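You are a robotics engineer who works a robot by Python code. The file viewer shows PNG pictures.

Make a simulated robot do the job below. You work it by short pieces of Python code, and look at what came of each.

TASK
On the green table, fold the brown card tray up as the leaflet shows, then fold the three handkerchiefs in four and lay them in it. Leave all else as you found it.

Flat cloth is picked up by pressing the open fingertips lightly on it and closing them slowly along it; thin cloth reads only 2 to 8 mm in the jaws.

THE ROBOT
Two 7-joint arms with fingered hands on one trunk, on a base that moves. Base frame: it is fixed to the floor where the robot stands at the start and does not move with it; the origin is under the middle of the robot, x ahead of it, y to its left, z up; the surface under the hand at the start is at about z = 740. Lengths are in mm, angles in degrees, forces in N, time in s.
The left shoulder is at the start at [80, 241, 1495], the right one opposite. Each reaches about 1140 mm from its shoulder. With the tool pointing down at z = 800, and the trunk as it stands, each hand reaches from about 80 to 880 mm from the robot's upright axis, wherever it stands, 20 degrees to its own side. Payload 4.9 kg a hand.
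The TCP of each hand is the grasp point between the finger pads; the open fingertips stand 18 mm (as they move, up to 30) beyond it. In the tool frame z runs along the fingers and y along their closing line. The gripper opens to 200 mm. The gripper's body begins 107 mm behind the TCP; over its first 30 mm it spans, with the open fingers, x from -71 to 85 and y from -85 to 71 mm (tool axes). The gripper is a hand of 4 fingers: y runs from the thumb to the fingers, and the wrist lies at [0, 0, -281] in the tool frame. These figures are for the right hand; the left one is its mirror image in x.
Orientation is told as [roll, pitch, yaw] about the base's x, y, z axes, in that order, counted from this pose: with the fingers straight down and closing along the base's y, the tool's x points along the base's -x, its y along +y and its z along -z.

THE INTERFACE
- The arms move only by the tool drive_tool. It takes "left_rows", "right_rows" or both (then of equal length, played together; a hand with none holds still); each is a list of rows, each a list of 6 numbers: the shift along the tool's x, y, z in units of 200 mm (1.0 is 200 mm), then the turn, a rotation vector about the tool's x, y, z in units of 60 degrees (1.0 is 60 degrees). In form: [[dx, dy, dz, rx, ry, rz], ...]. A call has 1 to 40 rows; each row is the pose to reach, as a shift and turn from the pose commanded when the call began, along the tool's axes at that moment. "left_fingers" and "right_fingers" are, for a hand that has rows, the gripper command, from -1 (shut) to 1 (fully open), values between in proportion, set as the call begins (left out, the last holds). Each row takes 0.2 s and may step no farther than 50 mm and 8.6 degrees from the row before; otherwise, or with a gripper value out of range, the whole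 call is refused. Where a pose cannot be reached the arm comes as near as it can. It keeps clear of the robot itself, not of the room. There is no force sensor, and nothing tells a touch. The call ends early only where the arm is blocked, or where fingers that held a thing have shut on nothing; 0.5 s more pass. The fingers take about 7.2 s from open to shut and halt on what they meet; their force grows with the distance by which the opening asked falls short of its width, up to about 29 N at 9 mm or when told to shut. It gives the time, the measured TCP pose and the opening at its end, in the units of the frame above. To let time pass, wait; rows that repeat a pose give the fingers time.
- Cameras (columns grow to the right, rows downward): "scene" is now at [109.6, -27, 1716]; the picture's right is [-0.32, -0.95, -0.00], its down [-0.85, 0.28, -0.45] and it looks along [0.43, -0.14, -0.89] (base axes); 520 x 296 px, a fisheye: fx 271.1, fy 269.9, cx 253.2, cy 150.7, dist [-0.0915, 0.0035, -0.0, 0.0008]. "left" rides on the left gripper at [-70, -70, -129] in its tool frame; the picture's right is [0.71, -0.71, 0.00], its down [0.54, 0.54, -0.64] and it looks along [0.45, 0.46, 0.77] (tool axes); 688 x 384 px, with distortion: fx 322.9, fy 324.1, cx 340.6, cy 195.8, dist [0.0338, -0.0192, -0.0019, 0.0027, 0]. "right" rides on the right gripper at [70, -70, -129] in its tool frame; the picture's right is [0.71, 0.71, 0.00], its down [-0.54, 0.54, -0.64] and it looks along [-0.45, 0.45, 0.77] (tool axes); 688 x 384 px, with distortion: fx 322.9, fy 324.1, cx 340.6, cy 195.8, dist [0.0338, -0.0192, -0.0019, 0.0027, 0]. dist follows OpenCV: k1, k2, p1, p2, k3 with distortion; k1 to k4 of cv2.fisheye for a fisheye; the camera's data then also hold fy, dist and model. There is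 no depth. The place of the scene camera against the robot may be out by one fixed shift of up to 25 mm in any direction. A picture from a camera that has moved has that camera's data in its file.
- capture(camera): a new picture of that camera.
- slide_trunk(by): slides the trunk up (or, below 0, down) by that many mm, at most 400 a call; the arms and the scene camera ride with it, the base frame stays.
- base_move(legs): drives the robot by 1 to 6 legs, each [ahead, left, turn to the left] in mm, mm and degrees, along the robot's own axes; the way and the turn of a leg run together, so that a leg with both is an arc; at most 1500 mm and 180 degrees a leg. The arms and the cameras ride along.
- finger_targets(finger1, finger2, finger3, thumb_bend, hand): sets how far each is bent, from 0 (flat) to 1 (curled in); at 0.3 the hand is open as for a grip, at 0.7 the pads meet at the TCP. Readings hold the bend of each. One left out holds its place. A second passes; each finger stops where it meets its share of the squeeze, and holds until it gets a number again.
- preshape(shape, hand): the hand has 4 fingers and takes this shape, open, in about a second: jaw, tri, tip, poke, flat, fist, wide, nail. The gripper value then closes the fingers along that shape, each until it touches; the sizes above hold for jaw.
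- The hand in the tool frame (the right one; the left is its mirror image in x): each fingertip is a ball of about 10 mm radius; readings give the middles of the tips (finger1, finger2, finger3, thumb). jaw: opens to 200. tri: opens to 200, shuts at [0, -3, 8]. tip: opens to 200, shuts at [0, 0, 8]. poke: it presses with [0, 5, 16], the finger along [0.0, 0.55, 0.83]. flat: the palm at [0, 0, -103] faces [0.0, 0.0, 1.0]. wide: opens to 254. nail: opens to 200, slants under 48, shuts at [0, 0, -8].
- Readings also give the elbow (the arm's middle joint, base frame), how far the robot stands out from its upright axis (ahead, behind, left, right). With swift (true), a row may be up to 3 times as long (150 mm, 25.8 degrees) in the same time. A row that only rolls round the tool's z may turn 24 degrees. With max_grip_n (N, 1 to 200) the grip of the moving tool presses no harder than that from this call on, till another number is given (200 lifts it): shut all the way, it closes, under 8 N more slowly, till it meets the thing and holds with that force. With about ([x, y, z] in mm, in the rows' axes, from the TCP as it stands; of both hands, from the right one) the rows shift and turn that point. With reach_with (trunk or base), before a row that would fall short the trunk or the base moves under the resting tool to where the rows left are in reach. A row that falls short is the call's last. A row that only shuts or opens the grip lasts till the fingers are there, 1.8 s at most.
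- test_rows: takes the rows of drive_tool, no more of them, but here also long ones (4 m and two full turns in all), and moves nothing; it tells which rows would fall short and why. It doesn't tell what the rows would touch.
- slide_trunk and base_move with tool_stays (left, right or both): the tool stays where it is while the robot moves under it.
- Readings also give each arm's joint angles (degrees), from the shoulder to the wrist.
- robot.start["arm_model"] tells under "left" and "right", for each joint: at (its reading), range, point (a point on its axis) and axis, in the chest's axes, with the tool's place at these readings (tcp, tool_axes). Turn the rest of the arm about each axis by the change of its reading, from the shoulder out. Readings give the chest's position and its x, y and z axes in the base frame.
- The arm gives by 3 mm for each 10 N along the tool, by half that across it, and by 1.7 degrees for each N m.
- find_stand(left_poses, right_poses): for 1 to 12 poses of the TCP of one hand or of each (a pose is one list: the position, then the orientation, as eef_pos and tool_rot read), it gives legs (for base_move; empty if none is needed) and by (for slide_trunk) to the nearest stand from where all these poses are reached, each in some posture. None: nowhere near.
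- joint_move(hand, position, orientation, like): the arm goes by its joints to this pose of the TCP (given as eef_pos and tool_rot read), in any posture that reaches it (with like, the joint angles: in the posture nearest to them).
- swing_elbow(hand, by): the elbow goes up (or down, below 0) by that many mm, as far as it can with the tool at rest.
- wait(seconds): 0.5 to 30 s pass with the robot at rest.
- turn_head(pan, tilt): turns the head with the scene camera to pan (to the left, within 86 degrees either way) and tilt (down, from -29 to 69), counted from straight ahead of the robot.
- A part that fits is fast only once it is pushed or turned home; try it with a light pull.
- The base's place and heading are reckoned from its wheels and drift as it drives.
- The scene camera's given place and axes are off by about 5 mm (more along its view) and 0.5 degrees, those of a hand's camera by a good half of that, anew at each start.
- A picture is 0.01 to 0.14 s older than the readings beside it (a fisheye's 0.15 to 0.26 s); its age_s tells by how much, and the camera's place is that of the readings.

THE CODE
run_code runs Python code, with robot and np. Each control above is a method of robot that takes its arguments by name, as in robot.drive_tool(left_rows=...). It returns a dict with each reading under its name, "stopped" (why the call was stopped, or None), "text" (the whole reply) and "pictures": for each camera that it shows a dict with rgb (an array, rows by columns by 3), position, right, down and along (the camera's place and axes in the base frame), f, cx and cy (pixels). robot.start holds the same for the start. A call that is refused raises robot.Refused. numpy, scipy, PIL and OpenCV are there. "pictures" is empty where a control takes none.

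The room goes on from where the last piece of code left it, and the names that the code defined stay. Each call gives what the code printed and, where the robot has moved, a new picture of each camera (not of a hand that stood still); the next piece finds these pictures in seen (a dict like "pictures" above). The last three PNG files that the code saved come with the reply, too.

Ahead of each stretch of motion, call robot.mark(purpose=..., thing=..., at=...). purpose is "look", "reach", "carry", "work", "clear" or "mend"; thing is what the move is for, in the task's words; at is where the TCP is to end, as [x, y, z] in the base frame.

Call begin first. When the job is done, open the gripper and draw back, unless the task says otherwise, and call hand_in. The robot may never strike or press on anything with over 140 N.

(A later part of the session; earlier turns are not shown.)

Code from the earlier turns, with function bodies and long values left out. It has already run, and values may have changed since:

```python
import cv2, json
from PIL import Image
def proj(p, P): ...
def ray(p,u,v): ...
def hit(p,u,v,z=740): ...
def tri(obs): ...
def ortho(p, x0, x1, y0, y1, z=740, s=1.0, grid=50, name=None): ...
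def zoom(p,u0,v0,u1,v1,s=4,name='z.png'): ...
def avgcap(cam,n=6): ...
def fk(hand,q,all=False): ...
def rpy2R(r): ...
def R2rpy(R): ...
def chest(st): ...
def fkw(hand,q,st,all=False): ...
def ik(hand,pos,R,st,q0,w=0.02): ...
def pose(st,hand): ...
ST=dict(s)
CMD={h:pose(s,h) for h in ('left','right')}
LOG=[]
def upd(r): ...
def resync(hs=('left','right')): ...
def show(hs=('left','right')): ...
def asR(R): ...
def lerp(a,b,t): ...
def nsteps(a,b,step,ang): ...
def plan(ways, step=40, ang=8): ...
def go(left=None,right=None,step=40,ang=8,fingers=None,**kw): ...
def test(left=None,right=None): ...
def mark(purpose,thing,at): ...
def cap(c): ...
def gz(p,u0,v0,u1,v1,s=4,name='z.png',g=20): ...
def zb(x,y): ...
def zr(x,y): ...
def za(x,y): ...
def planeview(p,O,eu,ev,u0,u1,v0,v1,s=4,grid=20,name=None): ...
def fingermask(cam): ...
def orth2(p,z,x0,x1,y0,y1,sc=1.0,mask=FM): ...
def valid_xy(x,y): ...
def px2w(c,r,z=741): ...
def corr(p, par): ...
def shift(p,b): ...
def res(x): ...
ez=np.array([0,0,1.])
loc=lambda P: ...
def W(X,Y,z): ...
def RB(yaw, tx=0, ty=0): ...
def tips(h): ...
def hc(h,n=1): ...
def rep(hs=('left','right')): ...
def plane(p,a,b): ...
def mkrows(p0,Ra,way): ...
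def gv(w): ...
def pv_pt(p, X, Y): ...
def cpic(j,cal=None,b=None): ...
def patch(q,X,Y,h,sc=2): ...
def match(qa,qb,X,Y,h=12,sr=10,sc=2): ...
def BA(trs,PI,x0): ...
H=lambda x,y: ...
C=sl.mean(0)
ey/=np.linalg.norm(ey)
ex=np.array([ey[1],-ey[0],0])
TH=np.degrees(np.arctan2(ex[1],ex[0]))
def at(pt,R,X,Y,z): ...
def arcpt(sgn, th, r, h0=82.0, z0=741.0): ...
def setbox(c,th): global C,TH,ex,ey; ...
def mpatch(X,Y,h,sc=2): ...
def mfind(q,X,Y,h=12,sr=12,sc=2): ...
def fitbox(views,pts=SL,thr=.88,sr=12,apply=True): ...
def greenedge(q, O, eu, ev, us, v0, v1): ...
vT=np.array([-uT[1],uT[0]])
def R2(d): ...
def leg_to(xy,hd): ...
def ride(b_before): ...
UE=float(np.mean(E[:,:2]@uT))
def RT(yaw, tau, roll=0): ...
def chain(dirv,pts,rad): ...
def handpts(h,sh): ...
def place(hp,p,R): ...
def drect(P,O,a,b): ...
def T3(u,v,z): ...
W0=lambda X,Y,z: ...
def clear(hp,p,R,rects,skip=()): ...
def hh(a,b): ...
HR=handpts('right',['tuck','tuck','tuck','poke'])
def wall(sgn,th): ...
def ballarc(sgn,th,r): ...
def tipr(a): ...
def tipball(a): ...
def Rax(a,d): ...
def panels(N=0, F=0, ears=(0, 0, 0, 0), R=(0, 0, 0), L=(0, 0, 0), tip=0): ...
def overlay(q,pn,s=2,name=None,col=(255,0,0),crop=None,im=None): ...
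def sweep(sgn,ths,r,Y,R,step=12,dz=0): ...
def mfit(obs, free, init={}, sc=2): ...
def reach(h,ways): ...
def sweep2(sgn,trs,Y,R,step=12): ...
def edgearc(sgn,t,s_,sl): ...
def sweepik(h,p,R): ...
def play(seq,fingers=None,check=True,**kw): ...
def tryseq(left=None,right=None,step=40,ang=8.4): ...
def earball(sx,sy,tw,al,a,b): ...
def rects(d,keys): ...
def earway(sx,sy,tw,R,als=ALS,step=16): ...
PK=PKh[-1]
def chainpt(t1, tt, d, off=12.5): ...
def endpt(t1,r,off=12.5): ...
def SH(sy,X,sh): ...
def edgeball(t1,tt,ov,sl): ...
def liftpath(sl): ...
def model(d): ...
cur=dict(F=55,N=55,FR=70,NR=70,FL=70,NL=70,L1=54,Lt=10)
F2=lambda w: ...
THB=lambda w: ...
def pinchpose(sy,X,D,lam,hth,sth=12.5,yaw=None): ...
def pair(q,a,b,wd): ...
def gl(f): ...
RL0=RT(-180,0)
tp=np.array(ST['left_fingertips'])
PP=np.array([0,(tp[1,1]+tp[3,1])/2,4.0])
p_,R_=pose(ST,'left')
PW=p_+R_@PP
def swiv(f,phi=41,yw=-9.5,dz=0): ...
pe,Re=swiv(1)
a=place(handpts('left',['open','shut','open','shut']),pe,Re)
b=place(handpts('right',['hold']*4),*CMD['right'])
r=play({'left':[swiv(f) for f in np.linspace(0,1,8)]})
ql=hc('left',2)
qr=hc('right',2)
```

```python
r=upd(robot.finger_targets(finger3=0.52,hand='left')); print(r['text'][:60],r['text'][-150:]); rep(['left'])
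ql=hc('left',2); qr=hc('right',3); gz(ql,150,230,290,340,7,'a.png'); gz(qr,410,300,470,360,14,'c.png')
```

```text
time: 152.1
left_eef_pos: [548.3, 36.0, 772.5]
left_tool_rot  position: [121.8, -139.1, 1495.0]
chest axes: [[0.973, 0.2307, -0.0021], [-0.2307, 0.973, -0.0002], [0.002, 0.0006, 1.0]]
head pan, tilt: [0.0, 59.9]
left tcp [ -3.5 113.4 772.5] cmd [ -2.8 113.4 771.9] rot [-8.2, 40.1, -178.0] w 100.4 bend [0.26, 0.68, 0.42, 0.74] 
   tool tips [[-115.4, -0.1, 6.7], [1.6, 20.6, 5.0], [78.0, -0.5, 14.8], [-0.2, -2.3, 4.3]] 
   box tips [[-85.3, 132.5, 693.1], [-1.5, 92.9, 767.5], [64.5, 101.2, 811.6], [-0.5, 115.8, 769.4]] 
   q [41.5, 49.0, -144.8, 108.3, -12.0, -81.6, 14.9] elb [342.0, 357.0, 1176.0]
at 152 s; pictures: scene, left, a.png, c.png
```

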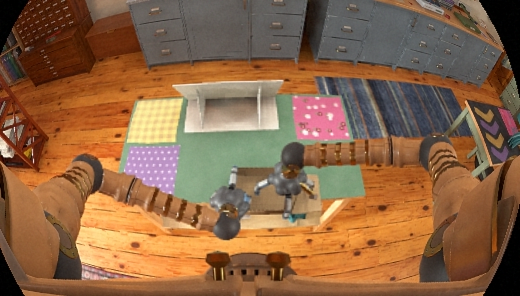

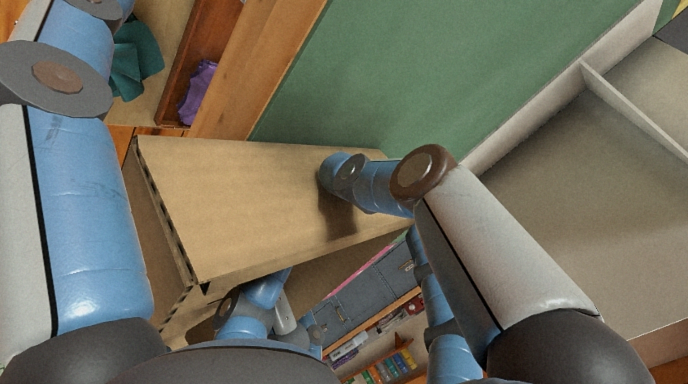

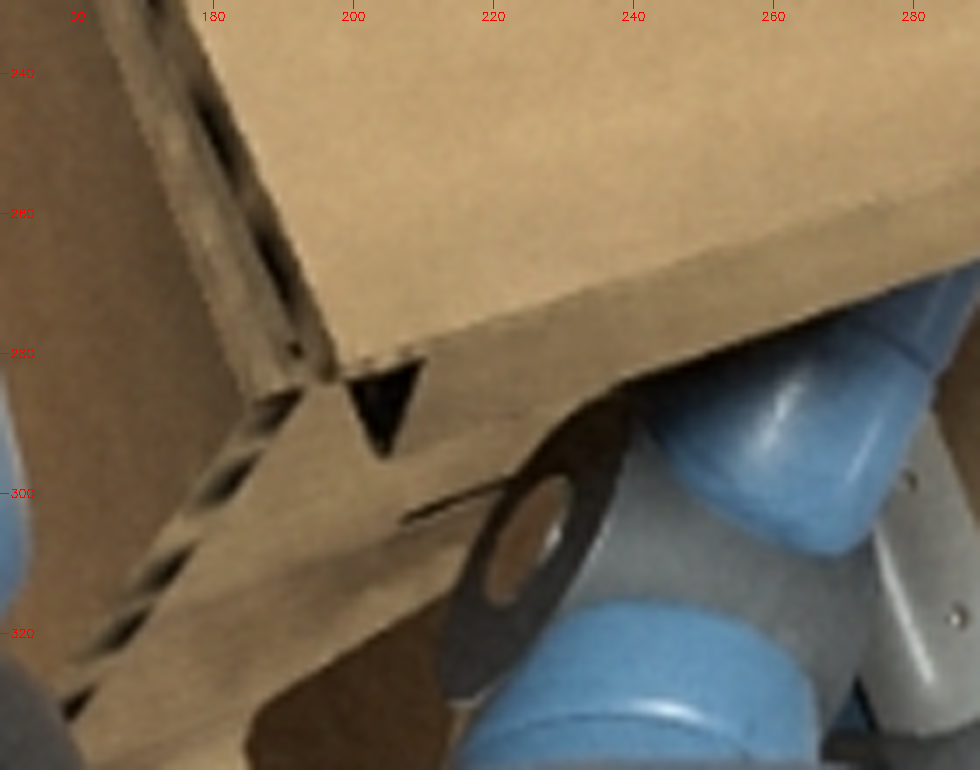

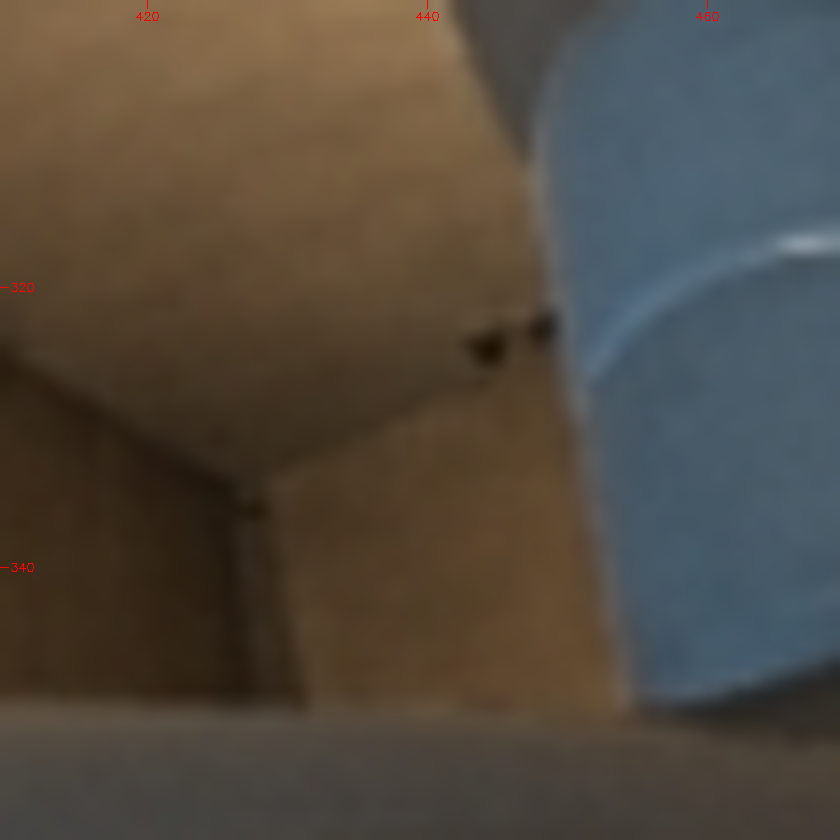

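```python
def swiv2(phi,dz):
    R=RB(-189.5,0,-phi); return PW+np.array([0,0,dz])-R@PP,R
mark('work','card tray left inner wall top',swiv2(34,-10)[0])
r=play({'left':[swiv2(38.5,-3),swiv2(36,-7),swiv2(34,-10)]}); print(r['text'][:60],r['text'][-150:]); rep(['left'])
ql=hc('left',2); qr=hc('right',3); gz(ql,150,230,290,340,7,'a.png'); gz(qr,410,300,470,360,14,'c.png')
```

```text
time: 153.2
left_eef_pos: [548.6, 35.6, 771.9]
left_tool_rot position: [119.4, -139.2, 1495.3]
chest axes: [[0.973, 0.2309, -0.0005], [-0.2309, 0.973, -0.0004], [0.0004, 0.0005, 1.0]]
head pan, tilt: [0.0, 59.9]
left tcp [ -3.3 113.  771.9] cmd [ -2.3 113.4 762.1] rot [-6.2, 36.2, -176.9] w 100.4 bend [0.26, 0.68, 0.42, 0.74] 
   tool tips [[-115.4, -0.1, 6.7], [1.6, 20.6, 5.0], [79.0, 1.4, 13.1], [-0.2, -2.3, 4.3]] 
   box tips [[-90.6, 131.3, 698.4], [-1.7, 92.3, 767.0], [66.9, 99.0, 807.9], [-0.6, 115.2, 768.5]] 
   q [42.1, 50.2, -143.0, 109.1, -7.0, -78.7, 12.9] elb [344.0, 364.0, 1184.0]
at 153 s; pictures: scene, left, a.png, c.png
```

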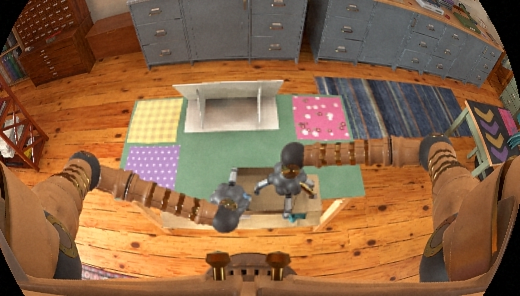

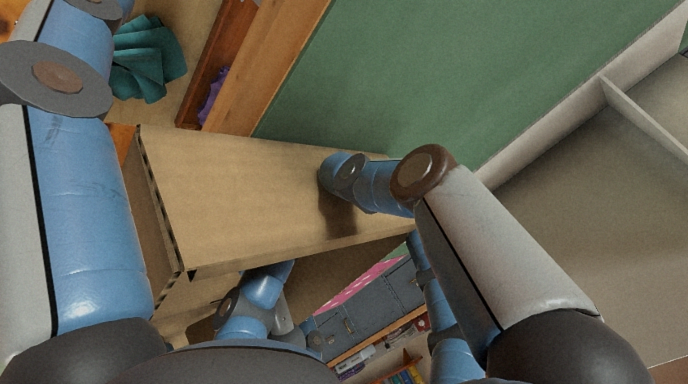

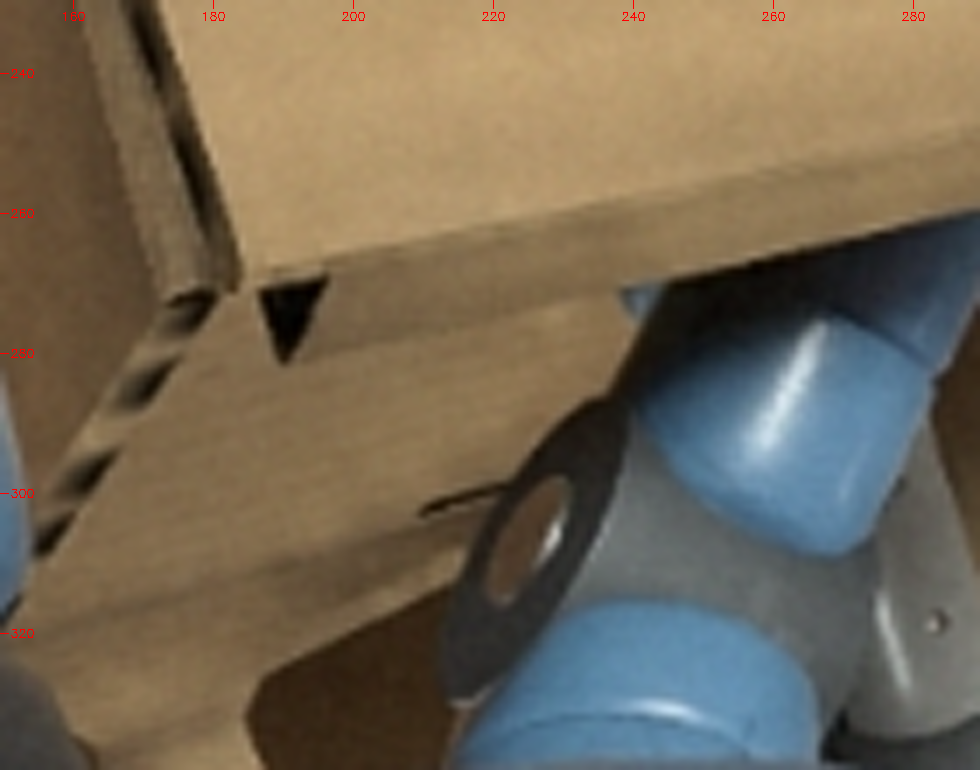

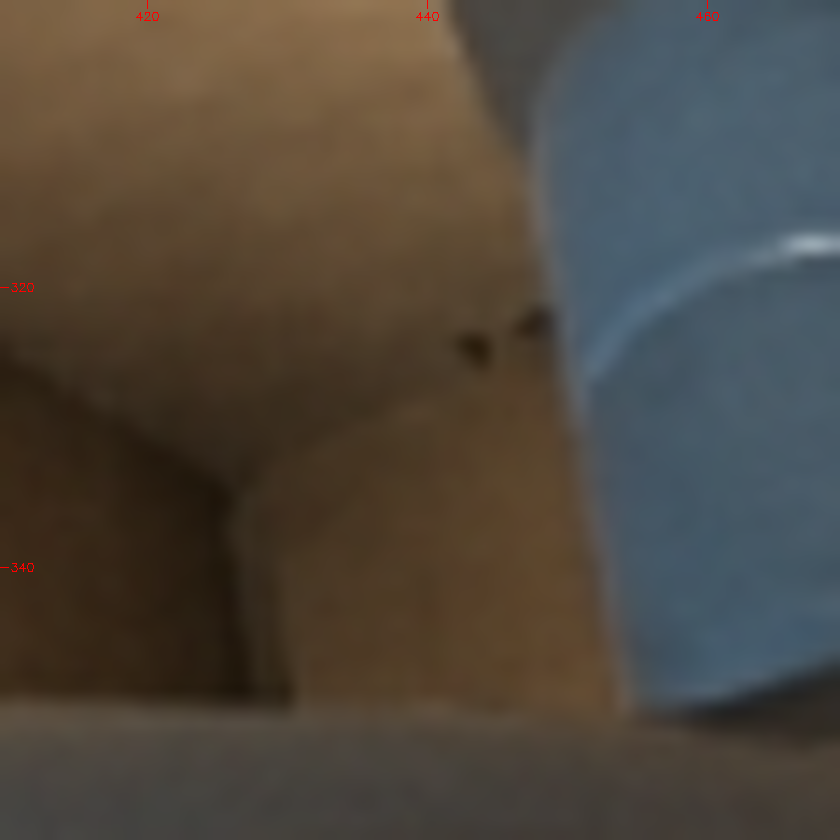

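```python
def hitX(q,u,v,X):
    d_=ray(q,u,v); t=(X-(q['position']-C)@ex)/(d_@ex); return loc(q['position']+t*d_)
def hitY(q,u,v,Y):
    d_=ray(q,u,v); t=(Y-(q['position']-C)@ey)/(d_@ey); return loc(q['position']+t*d_)
print(loc(ql['position']))
for nm,uv in(('outer',(196.3,269.2)),('inner',(190.3,281.6))): print(nm,hitX(ql,*uv,-80.5))
print('endtop',hitX(ql,184,269.5,-84.5))
qr=hc('right',10); 
o=planeview(qr,W(0,100.3,743),ex,-ez,-90,90,-25,15,s=7,grid=0); o=np.clip(o.astype(float)*2.2,0,255).astype(np.uint8)
cv2.line(o,(0,25*7),(60,25*7),(255,0,0),1); cv2.line(o,(1200,25*7),(1260,25*7),(255,0,0),1); cv2.line(o,(560,25*7),(620,25*7),(255,0,0),1)
Image.fromarray(o).save('a.png')
o=zoom(qr,400,270,560,360,8,None); Image.fromarray(np.clip(o.astype(float)*2,0,255).astype(np.uint8)).save('b.png')
```

```text
[-126.   195.9  842.3]
outer [-80.5 106.  801.3]
inner [-80.5 100.  802.2]
endtop [-84.5 107.3 801.2]
at 153 s; pictures: a.png, b.png
```

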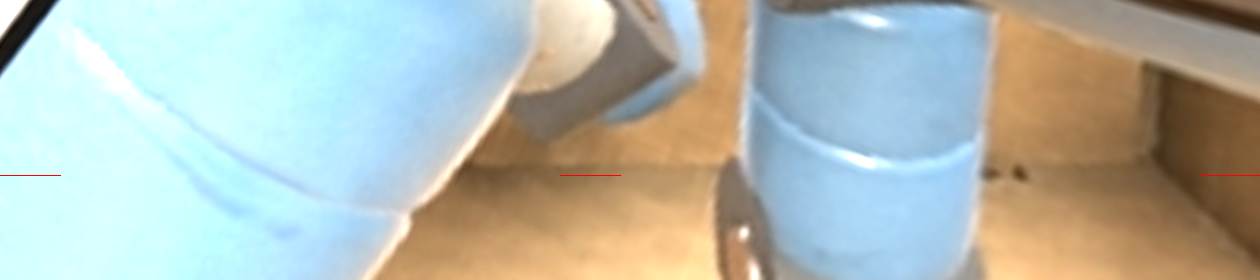

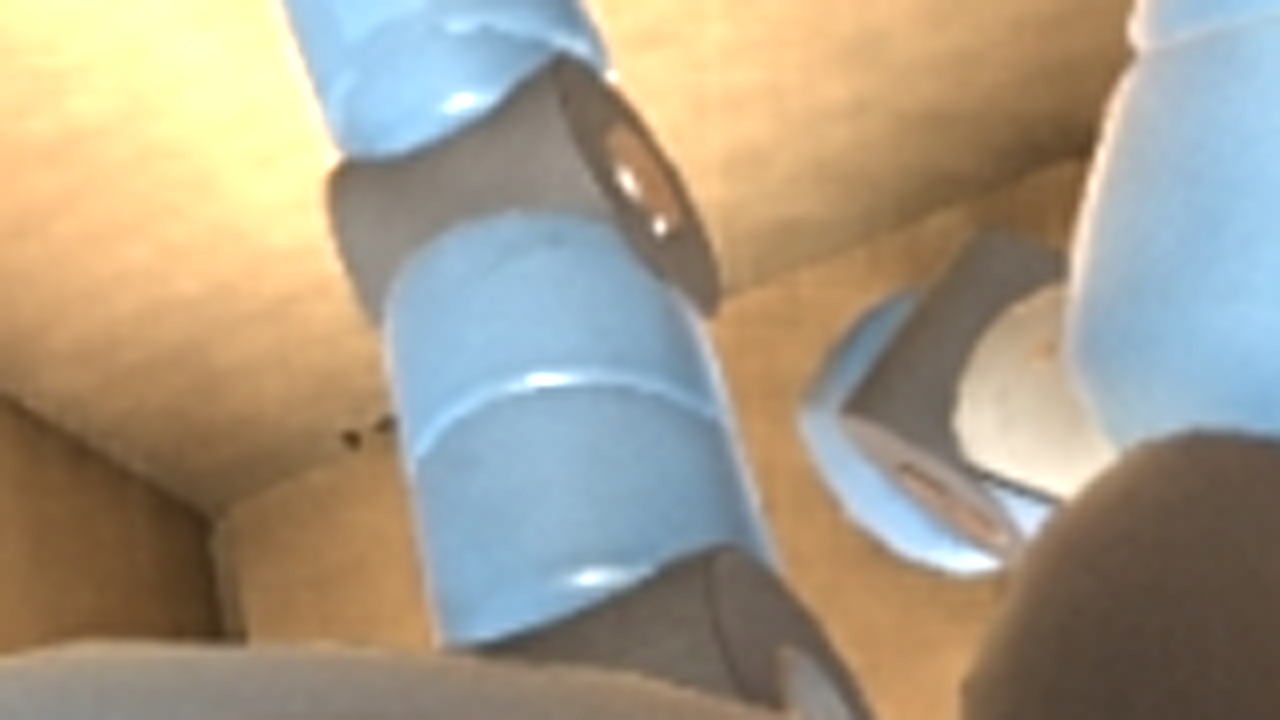

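```python
print([i for i,l in enumerate(LOG) if 'click' in l.lower() or 'hear' in l.lower() or 'sound' in l.lower()])
print(LOG[-1][-420:])
print(robot.start['text'][:1500])
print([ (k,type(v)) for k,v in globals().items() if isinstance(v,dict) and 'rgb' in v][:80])
```

```text
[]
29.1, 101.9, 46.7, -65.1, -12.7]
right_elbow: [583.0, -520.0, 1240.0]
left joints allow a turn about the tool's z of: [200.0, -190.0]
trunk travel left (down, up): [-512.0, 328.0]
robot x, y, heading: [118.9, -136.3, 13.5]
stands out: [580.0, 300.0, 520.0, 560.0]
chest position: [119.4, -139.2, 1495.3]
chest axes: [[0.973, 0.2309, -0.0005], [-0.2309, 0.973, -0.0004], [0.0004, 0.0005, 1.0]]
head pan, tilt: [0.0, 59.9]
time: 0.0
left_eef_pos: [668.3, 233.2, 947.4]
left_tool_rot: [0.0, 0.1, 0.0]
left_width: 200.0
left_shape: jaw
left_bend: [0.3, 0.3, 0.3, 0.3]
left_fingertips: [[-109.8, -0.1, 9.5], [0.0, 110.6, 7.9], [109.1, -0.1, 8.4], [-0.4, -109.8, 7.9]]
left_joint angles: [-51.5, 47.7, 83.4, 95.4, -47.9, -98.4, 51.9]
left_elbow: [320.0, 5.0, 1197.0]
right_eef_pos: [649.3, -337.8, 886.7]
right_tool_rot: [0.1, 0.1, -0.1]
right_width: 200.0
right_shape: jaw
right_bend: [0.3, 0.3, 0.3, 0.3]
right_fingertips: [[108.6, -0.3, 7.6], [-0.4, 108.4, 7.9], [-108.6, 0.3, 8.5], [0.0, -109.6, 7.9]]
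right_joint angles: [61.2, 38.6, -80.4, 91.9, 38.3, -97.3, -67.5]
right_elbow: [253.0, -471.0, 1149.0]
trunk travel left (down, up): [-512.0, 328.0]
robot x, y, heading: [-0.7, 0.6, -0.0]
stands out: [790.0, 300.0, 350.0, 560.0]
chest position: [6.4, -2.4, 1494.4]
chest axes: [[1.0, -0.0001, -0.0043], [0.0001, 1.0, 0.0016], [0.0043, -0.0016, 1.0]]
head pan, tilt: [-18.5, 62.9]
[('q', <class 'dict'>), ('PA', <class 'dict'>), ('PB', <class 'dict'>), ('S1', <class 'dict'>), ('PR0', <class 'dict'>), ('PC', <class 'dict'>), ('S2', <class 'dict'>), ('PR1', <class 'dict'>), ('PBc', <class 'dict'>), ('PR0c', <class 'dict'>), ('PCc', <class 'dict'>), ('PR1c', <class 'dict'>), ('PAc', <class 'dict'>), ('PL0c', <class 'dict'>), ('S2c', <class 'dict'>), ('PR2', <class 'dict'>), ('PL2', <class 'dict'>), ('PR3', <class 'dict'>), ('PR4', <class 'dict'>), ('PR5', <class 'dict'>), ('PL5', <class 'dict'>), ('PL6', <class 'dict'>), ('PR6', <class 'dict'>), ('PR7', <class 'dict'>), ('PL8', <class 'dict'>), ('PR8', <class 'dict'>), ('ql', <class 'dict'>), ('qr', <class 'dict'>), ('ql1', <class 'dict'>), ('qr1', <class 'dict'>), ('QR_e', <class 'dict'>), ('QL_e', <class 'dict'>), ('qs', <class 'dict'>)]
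at 153 s; pictures: none, as the robot has not moved
```

```python
qr_prev=qr; ql_prev=ql
def swiv3(phi,dz,dy,yw):
    R=RB(yw,0,-phi); return PW+np.array([0,0,dz])+dy*ey-R@PP,R
r=play({'left':[swiv3(32,-11,2,-188),swiv3(30,-13,3,-187),swiv3(28.5,-14,3,-186.5)]}); print(r['text'][:60],r['text'][-150:]); rep(['left'])
ql=hc('left',2); qr=hc('right',10); gz(ql,130,210,270,320,7,'a.png')
o=np.vstack([zoom(q_,400,290,560,350,8,None) for q_ in(qr_prev,qr)]); Image.fromarray(np.clip(o.astype(float)*2,0,255).astype(np.uint8)).save('b.png')
```

```text
time: 154.2
left_eef_pos: [548.6, 36.0, 771.4]
left_tool_rot sition: [119.0, -140.2, 1495.2]
chest axes: [[0.9731, 0.2305, -0.0001], [-0.2305, 0.9731, 0.0001], [0.0001, -0.0001, 1.0]]
head pan, tilt: [0.0, 59.9]
left tcp [ -3.2 113.4 771.4] cmd [ -2.3 116.4 757.9] rot [-3.4, 32.3, -173.7] w 100.4 bend [0.26, 0.68, 0.4, 0.74] 
   tool tips [[-115.4, -0.1, 6.7], [1.6, 20.6, 5.0], [83.7, 7.7, 13.3], [-0.2, -2.3, 4.3]] 
   box tips [[-96.1, 127.1, 704.1], [-1.4, 92.6, 767.0], [73.2, 95.5, 804.5], [-0.8, 115.6, 767.8]] 
   q [43.4, 51.0, -141.2, 109.8, -1.9, -76.1, 11.7] elb [342.0, 372.0, 1189.0]
at 154 s; pictures: scene, left, a.png, b.png
```

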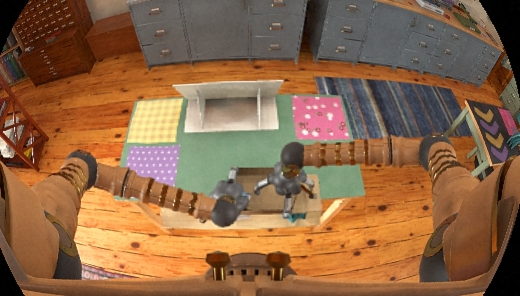

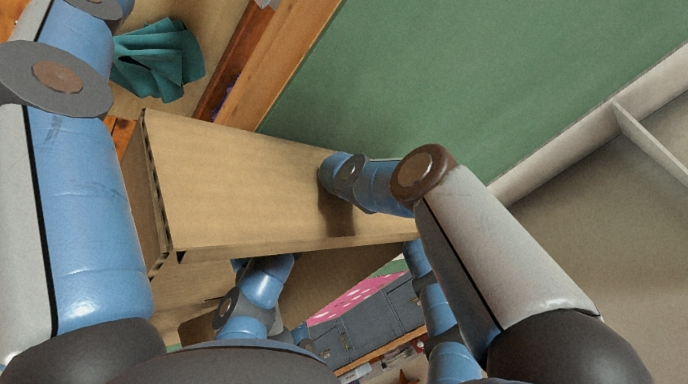

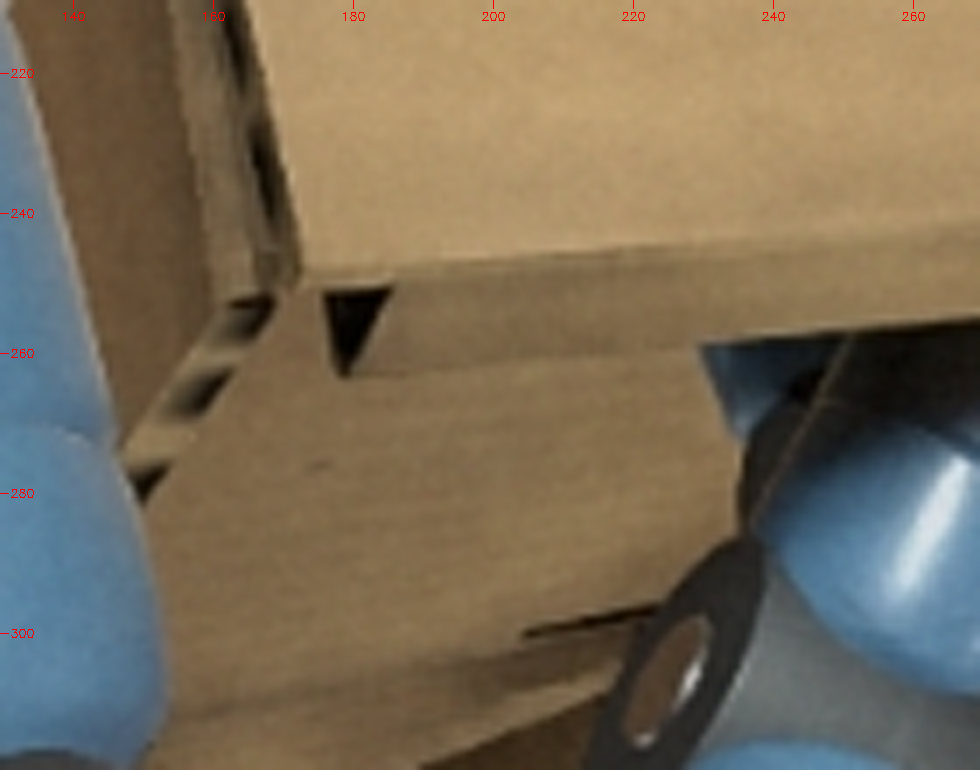

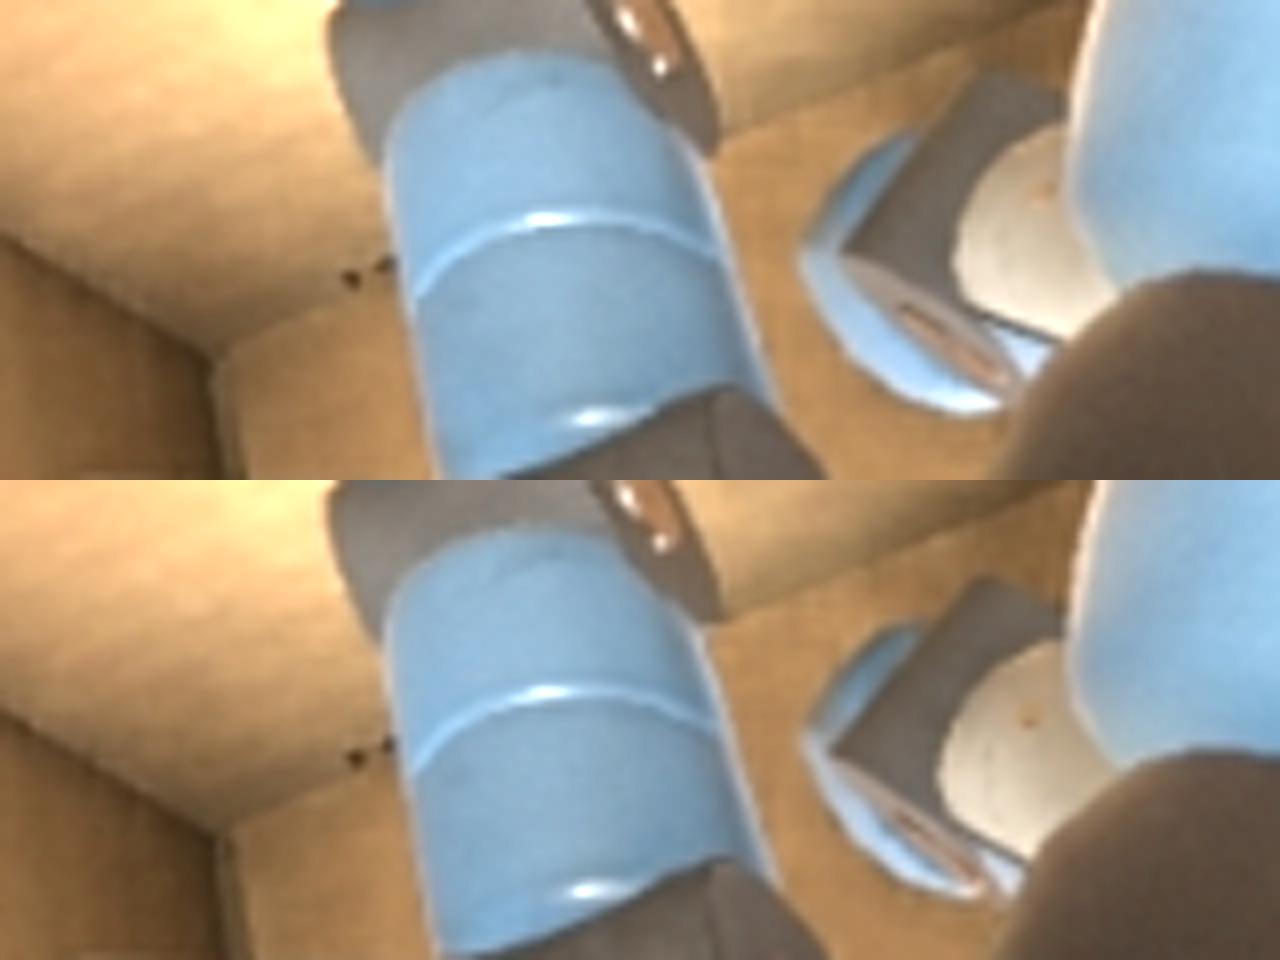

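```python
mark('clear','card tray left inner wall',W(0,104,776))
play({'left':[swiv3(34,-6,1,-188),swiv3(40,0,0,-188)]})
p0_,R0_=CMD['left']
sq=[lerp((p0_,R0_),(W(-1,104,776),RL0),f) for f in np.linspace(0,1,8)[1:]]
r=play({'left':[swiv3(40,0,-2,-188)]+sq},{'left':gv(28)}); print(r['text'][:60],r['text'][-150:]); rep(['left'])
qr_prev=qr; ql=hc('left',2); qr=hc('right',6)
o=np.vstack([zoom(q_,400,290,560,350,8,None) for q_ in(qr_prev,qr)]); Image.fromarray(np.clip(o.astype(float)*2,0,255).astype(np.uint8)).save('b.png'); overlay(ql,model(cur),2,'a.png');
```

```text
time: 157.3
left_eef_pos: [552.7, 28.1, 776.9]
left_tool_rot t position: [123.2, -138.4, 1495.0]
chest axes: [[0.973, 0.2308, -0.0031], [-0.2308, 0.973, -0.0003], [0.003, 0.001, 1.0]]
head pan, tilt: [0.0, 59.9]
left tcp [ -1.2 104.7 776.9] cmd [ -1. 104. 776.] rot [-0.3, -0.1, -165.6] w 27.5 bend [0.0, 0.64, 0.0, 0.64] 
   tool tips [[-144.8, -0.3, -12.8], [-0.1, 24.7, 8.6], [145.4, 0.5, -11.7], [-0.1, -22.5, 8.7]] 
   box tips [[-145.9, 104.9, 790.0], [-1.3, 80.0, 768.2], [144.3, 104.2, 788.3], [-1.3, 127.2, 768.3]] 
   q [40.5, 52.9, -122.7, 102.4, 44.4, -73.3, -8.7] elb [372.0, 370.0, 1208.0]
at 157 s; pictures: scene, left, b.png, a.png
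```

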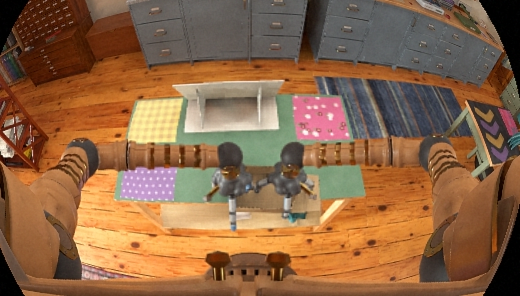

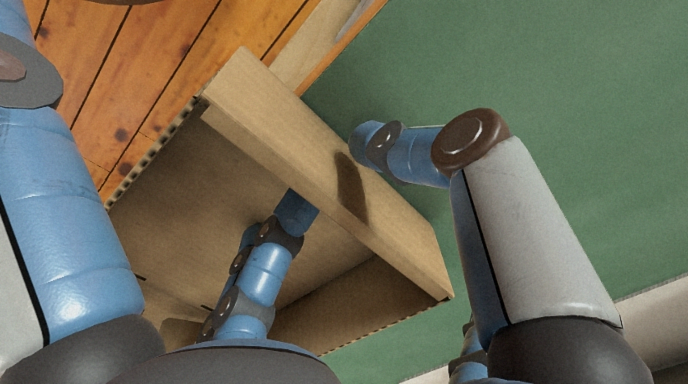

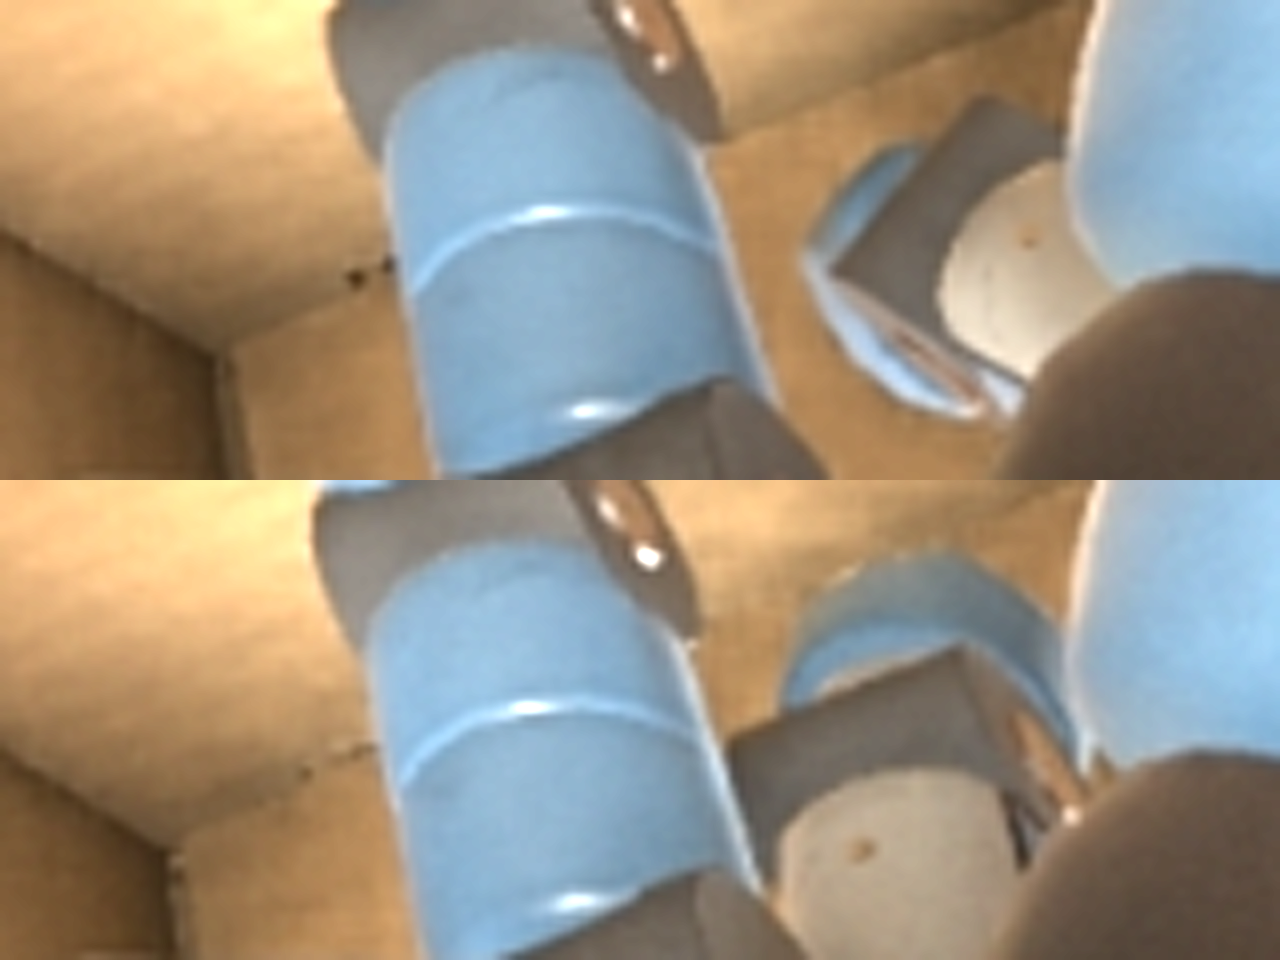

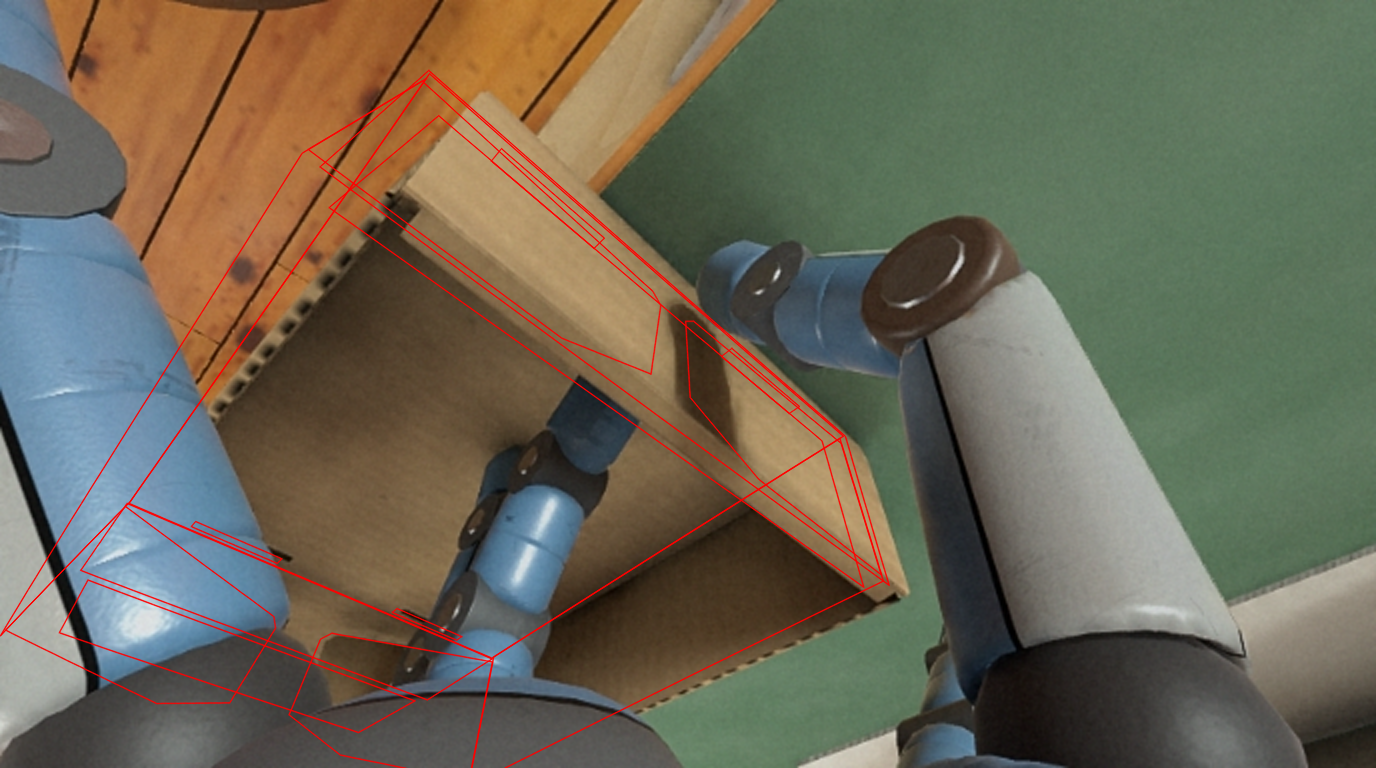

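```python
qr=hc('right',3); ql=hc('left',3)
overlay(qr,model(cur),2,'b.png'); gz(ql,180,30,290,140,8,'a.png'); gz(ql,400,200,470,320,7,'c.png'); rep(['right'])
```

```text
right tcp [  3.9 -84.1 760.4] cmd [  0.5 -86.  750. ] rot [0.0, -0.2, 13.4] w 177.7 bend [0.34, 0.34, 0.34, 0.34] 
   tool tips [[99.5, 0.2, 7.7], [-1.9, 100.1, 7.8], [-99.6, -0.6, 8.4], [-0.6, -98.3, 8.6]] 
   box tips [[-95.6, -82.2, 752.4], [7.5, 16.0, 752.6], [103.5, -86.4, 752.3], [2.8, -182.4, 751.8]] 
   q [44.9, 58.3, -128.8, 102.2, 46.2, -65.6, -11.4] elb [582.0, -520.0, 1238.0]
at 157 s; pictures: b.png, a.png, c.png
```

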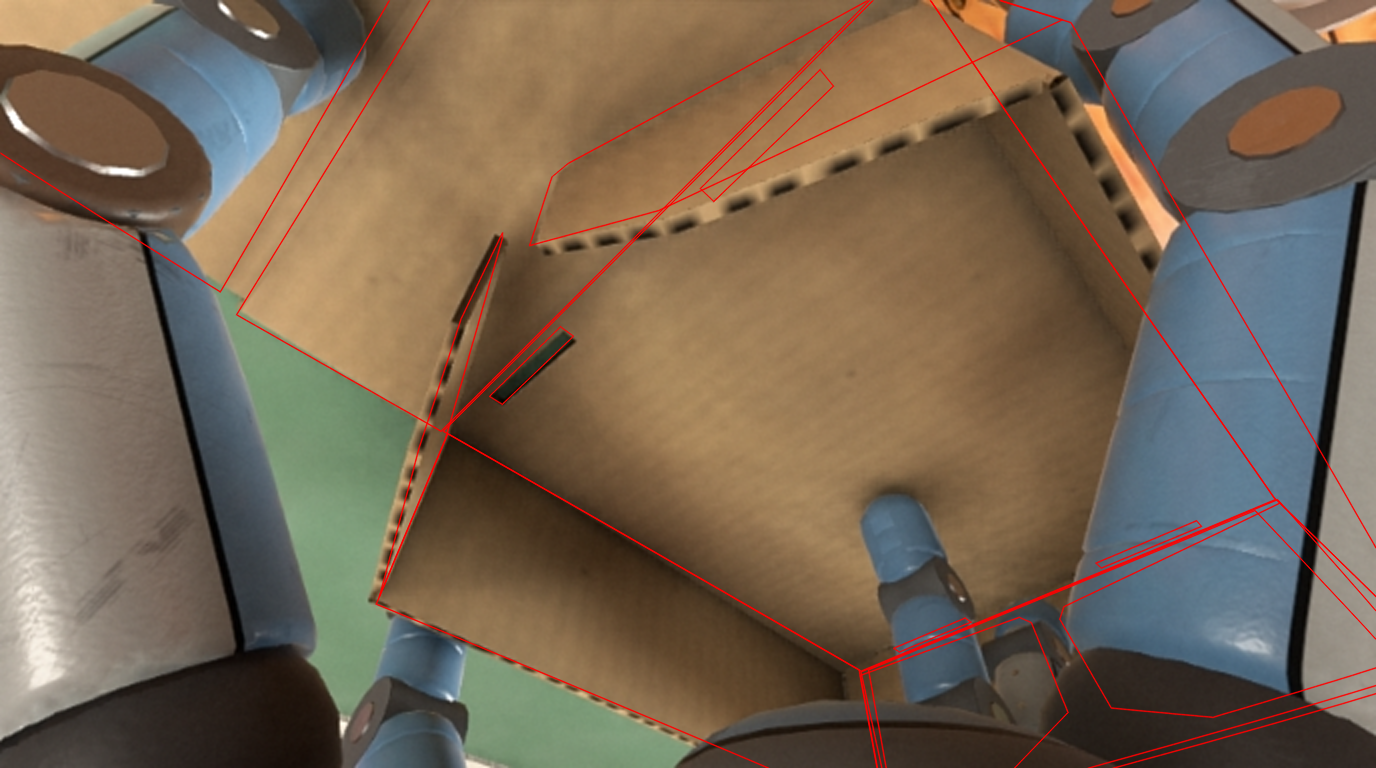

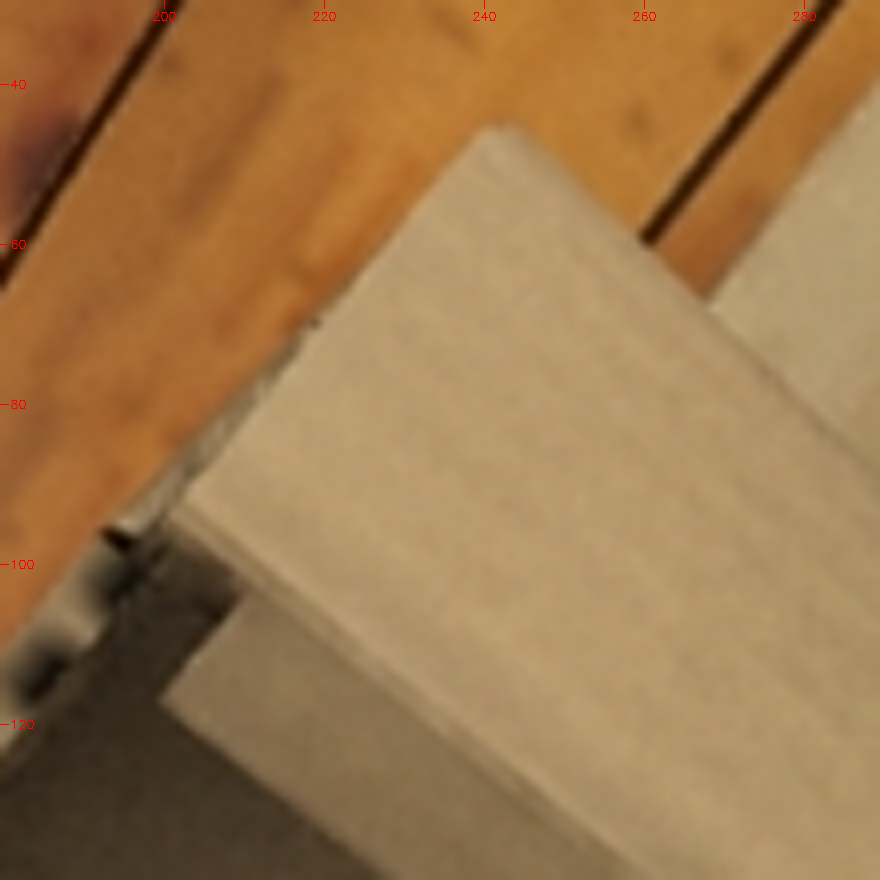

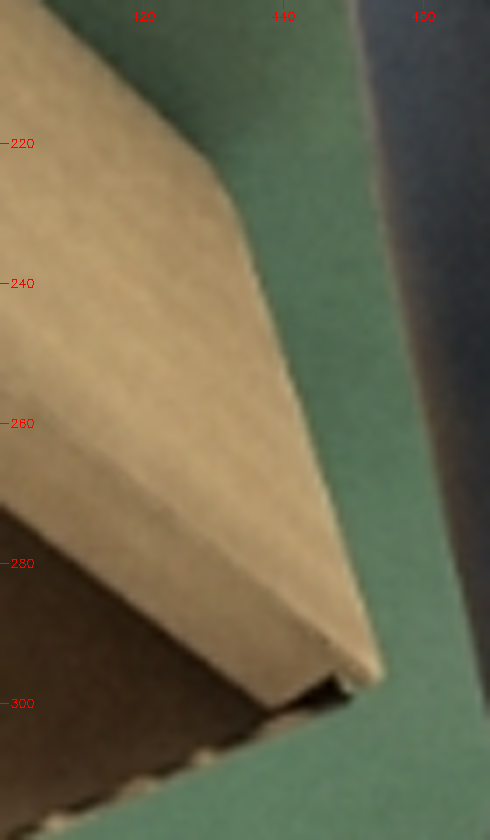

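```python
print('strip outer',pair(ql,(210.2,104),(447.5,295.5),156.6)); print('strip inner',pair(ql,(199.5,116.7),(438.5,300.7),156.6))
print('end top',pair(ql,(202,91.5),(454,296),165)); print('bottom',loc(hit(ql,242,45,741)),loc(hit(ql,430.5,224,741)))
print('slot',loc(hit(qr,497/2-.5,400/2-.5,743)),loc(hit(qr,569/2-.5,336/2-.5,743)))
print('table edge',[loc(hit(ql,u/2,v/2,741)) for u,v in((605,192),(700,85),(775,2))])
print(PK, HR[0].shape)
```

```text
strip outer (array([-67.2, 111.3, 801.3]), array([ 89.3, 105.4, 801.3]))
strip inner (array([-67.4, 104.9, 802. ]), array([ 89.1,  99.3, 802. ]))
end top (array([-71.4, 112.8, 800.6]), array([ 93.5, 107.3, 800.6]))
bottom [-70.7 111.8 741. ] [ 94.  106.6 741. ]
slot [  60.  -101.6  743. ] [  27.1 -100.5  743. ]
table edge [array([-33.8, 113.4, 741. ]), array([-34.9, 149.4, 741. ]), array([-35.4, 172.9, 741. ])]
[0.  0.5 7.8] (81, 4)
at 157 s; pictures: none, as the robot has not moved
```

```python
setbox(C+5.8*ex+2.5*ey,TH-2.5)
cur.update(N=90,F=89)
import linecache
ks=[k for k in linecache.cache if str(k).startswith('code')]
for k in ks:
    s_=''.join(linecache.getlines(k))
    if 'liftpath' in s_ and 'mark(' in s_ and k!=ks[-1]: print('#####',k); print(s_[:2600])
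print('table edge X at Y=-245:',loc(T3(UE,(W(0,-245,0)@np.r_[vT,0]),741)))
```

```text
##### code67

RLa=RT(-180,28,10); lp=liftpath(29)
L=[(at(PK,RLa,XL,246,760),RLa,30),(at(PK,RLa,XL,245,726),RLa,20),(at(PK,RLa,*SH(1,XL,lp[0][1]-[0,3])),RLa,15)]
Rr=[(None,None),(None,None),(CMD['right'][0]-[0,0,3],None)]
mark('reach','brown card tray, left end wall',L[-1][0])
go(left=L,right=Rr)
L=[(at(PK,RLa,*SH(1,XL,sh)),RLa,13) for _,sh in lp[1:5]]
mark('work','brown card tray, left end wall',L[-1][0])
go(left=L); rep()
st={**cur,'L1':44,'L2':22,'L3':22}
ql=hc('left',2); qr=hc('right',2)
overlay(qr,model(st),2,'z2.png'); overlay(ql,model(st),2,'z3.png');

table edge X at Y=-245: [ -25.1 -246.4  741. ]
at 157 s; pictures: none, as the robot has not moved
```

```python
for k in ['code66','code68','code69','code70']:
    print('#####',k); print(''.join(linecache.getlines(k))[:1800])
print(liftpath(29))
```

```text
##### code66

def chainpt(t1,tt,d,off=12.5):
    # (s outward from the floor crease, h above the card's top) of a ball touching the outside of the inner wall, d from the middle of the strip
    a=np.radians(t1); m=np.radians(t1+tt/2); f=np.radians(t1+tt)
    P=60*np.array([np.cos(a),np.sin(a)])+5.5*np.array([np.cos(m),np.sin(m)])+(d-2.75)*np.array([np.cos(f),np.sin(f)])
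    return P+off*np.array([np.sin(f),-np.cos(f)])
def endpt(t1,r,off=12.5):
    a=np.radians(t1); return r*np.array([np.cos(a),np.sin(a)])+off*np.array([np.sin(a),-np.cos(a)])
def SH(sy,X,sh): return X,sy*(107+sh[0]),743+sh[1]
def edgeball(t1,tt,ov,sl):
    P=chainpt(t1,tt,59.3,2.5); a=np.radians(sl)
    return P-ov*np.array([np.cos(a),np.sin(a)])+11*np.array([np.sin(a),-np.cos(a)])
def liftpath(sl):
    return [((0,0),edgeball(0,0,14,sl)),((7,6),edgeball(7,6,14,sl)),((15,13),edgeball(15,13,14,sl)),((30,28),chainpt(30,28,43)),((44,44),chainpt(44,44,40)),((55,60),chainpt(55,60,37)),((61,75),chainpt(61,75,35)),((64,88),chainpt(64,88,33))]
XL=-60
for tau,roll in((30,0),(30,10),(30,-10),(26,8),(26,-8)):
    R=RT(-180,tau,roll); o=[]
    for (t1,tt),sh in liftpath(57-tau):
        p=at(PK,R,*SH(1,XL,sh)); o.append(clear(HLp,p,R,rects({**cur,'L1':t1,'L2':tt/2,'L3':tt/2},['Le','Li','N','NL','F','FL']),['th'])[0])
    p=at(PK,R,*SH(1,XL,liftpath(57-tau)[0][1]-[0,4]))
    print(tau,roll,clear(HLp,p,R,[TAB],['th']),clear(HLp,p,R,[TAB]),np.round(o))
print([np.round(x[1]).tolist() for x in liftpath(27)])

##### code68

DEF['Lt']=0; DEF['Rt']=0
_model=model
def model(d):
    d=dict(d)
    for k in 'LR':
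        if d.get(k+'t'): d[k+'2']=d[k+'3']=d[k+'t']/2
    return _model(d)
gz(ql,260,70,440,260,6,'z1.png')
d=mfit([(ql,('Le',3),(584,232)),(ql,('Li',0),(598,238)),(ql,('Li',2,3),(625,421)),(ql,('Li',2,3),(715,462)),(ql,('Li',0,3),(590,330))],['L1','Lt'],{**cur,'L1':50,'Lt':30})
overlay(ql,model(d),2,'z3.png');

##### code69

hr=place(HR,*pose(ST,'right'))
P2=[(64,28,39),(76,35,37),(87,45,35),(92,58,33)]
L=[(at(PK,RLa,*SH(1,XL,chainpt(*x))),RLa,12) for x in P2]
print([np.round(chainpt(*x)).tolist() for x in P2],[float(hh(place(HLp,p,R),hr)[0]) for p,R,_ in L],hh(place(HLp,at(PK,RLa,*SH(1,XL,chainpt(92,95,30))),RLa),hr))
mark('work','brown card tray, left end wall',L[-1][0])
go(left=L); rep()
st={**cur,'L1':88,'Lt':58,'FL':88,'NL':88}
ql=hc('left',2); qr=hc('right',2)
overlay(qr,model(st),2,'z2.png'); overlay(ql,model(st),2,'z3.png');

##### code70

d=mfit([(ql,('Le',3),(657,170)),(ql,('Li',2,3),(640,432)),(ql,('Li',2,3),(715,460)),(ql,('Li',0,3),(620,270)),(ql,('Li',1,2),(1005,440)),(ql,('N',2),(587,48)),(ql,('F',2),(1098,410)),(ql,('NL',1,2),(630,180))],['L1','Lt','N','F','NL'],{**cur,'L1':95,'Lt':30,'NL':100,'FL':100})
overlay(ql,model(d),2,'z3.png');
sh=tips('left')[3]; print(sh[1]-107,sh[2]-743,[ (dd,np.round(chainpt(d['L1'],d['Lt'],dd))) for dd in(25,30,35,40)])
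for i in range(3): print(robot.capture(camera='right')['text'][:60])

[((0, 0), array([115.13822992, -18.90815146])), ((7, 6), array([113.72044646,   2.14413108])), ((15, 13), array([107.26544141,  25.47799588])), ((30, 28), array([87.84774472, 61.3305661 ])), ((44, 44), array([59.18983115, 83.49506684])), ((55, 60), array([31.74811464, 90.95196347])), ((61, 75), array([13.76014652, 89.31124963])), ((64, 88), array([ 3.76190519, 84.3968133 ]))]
at 157 s; pictures: none, as the robot has not moved
```

```python
XL=-58; RRa=RT(0,28,-10); lp=liftpath(29)
p0,Rr0=CMD['right']; pm=pose(ST,'right')[0]
base_=np.array([pm[0],pm[1],0])
Rq=RB(1.5)
s1=[(p0+(base_-np.r_[p0[:2],0])*min(1,i/1.5)+dy*ey+np.array([0,0,z-p0[2]]),Rq if i else Rr0) for i,(dy,z) in enumerate(((0,755),(0,761),(0,763),(-3,766),(-12,784),(-28,812),(-50,842)))]
pre=at(PK,RRa,XL,-240,835)
mark('clear','card tray long walls',pre)
play({'right':s1},{'right':215/127-1})
RLh=RT(-180,-2); pLh=at(F2(100),RLh,8,2,753)
pl=CMD['left'][0]
go(right=[(pre,RRa)],left=[(pl+(np.r_[pLh[:2],pl[2]]-pl)*.35,RLh)],fingers={'left':gv(100)},step=32)
upd(robot.preshape(shape='poke',hand='right')); rep()
qr=hc('right',2); overlay(qr,model(cur),2,'b.png'); ql=hc('left',2); overlay(ql,model(cur),2,'a.png');
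```

```text
left tcp [ -4.9  86.9 776.2] cmd [ -4.5  87.3 776. ] rot [-2.2, -0.2, -167.8] w 99.5 bend [0.0, 0.5, 0.0, 0.5] 
   tool tips [[-146.2, -0.1, -14.1], [0.5, 58.9, 7.4], [146.3, 0.4, -13.0], [0.0, -60.0, 7.5]] 
   box tips [[-151.1, 85.7, 790.8], [-4.2, 28.4, 766.5], [141.4, 86.8, 788.7], [-5.3, 147.2, 771.0]] 
   q [36.2, 53.3, -121.1, 100.3, 45.7, -74.6, -9.3] elb [392.0, 353.0, 1209.0]
right tcp [ -58.6 -244.5  840.7] cmd [ -58.7 -244.1  841.6] rot [27.7, -8.8, 16.7] w 0.0 bend [0.75, 0.76, 0.76, 0.79] 
   tool tips [[32.4, 0.8, -37.2], [-0.3, 30.6, -36.8], [-32.8, -0.5, -37.0], [0.2, 2.9, 6.1]] 
   box tips [[-94.2, -264.1, 868.7], [-66.3, -235.1, 887.0], [-29.8, -259.8, 877.9], [-58.6, -239.1, 836.7]] 
   q [78.4, 78.2, -144.4, 115.8, 67.4, -24.7, -52.8] elb [456.0, -736.0, 1369.0]
at 163 s; pictures: scene, right, left, b.png, a.png
```

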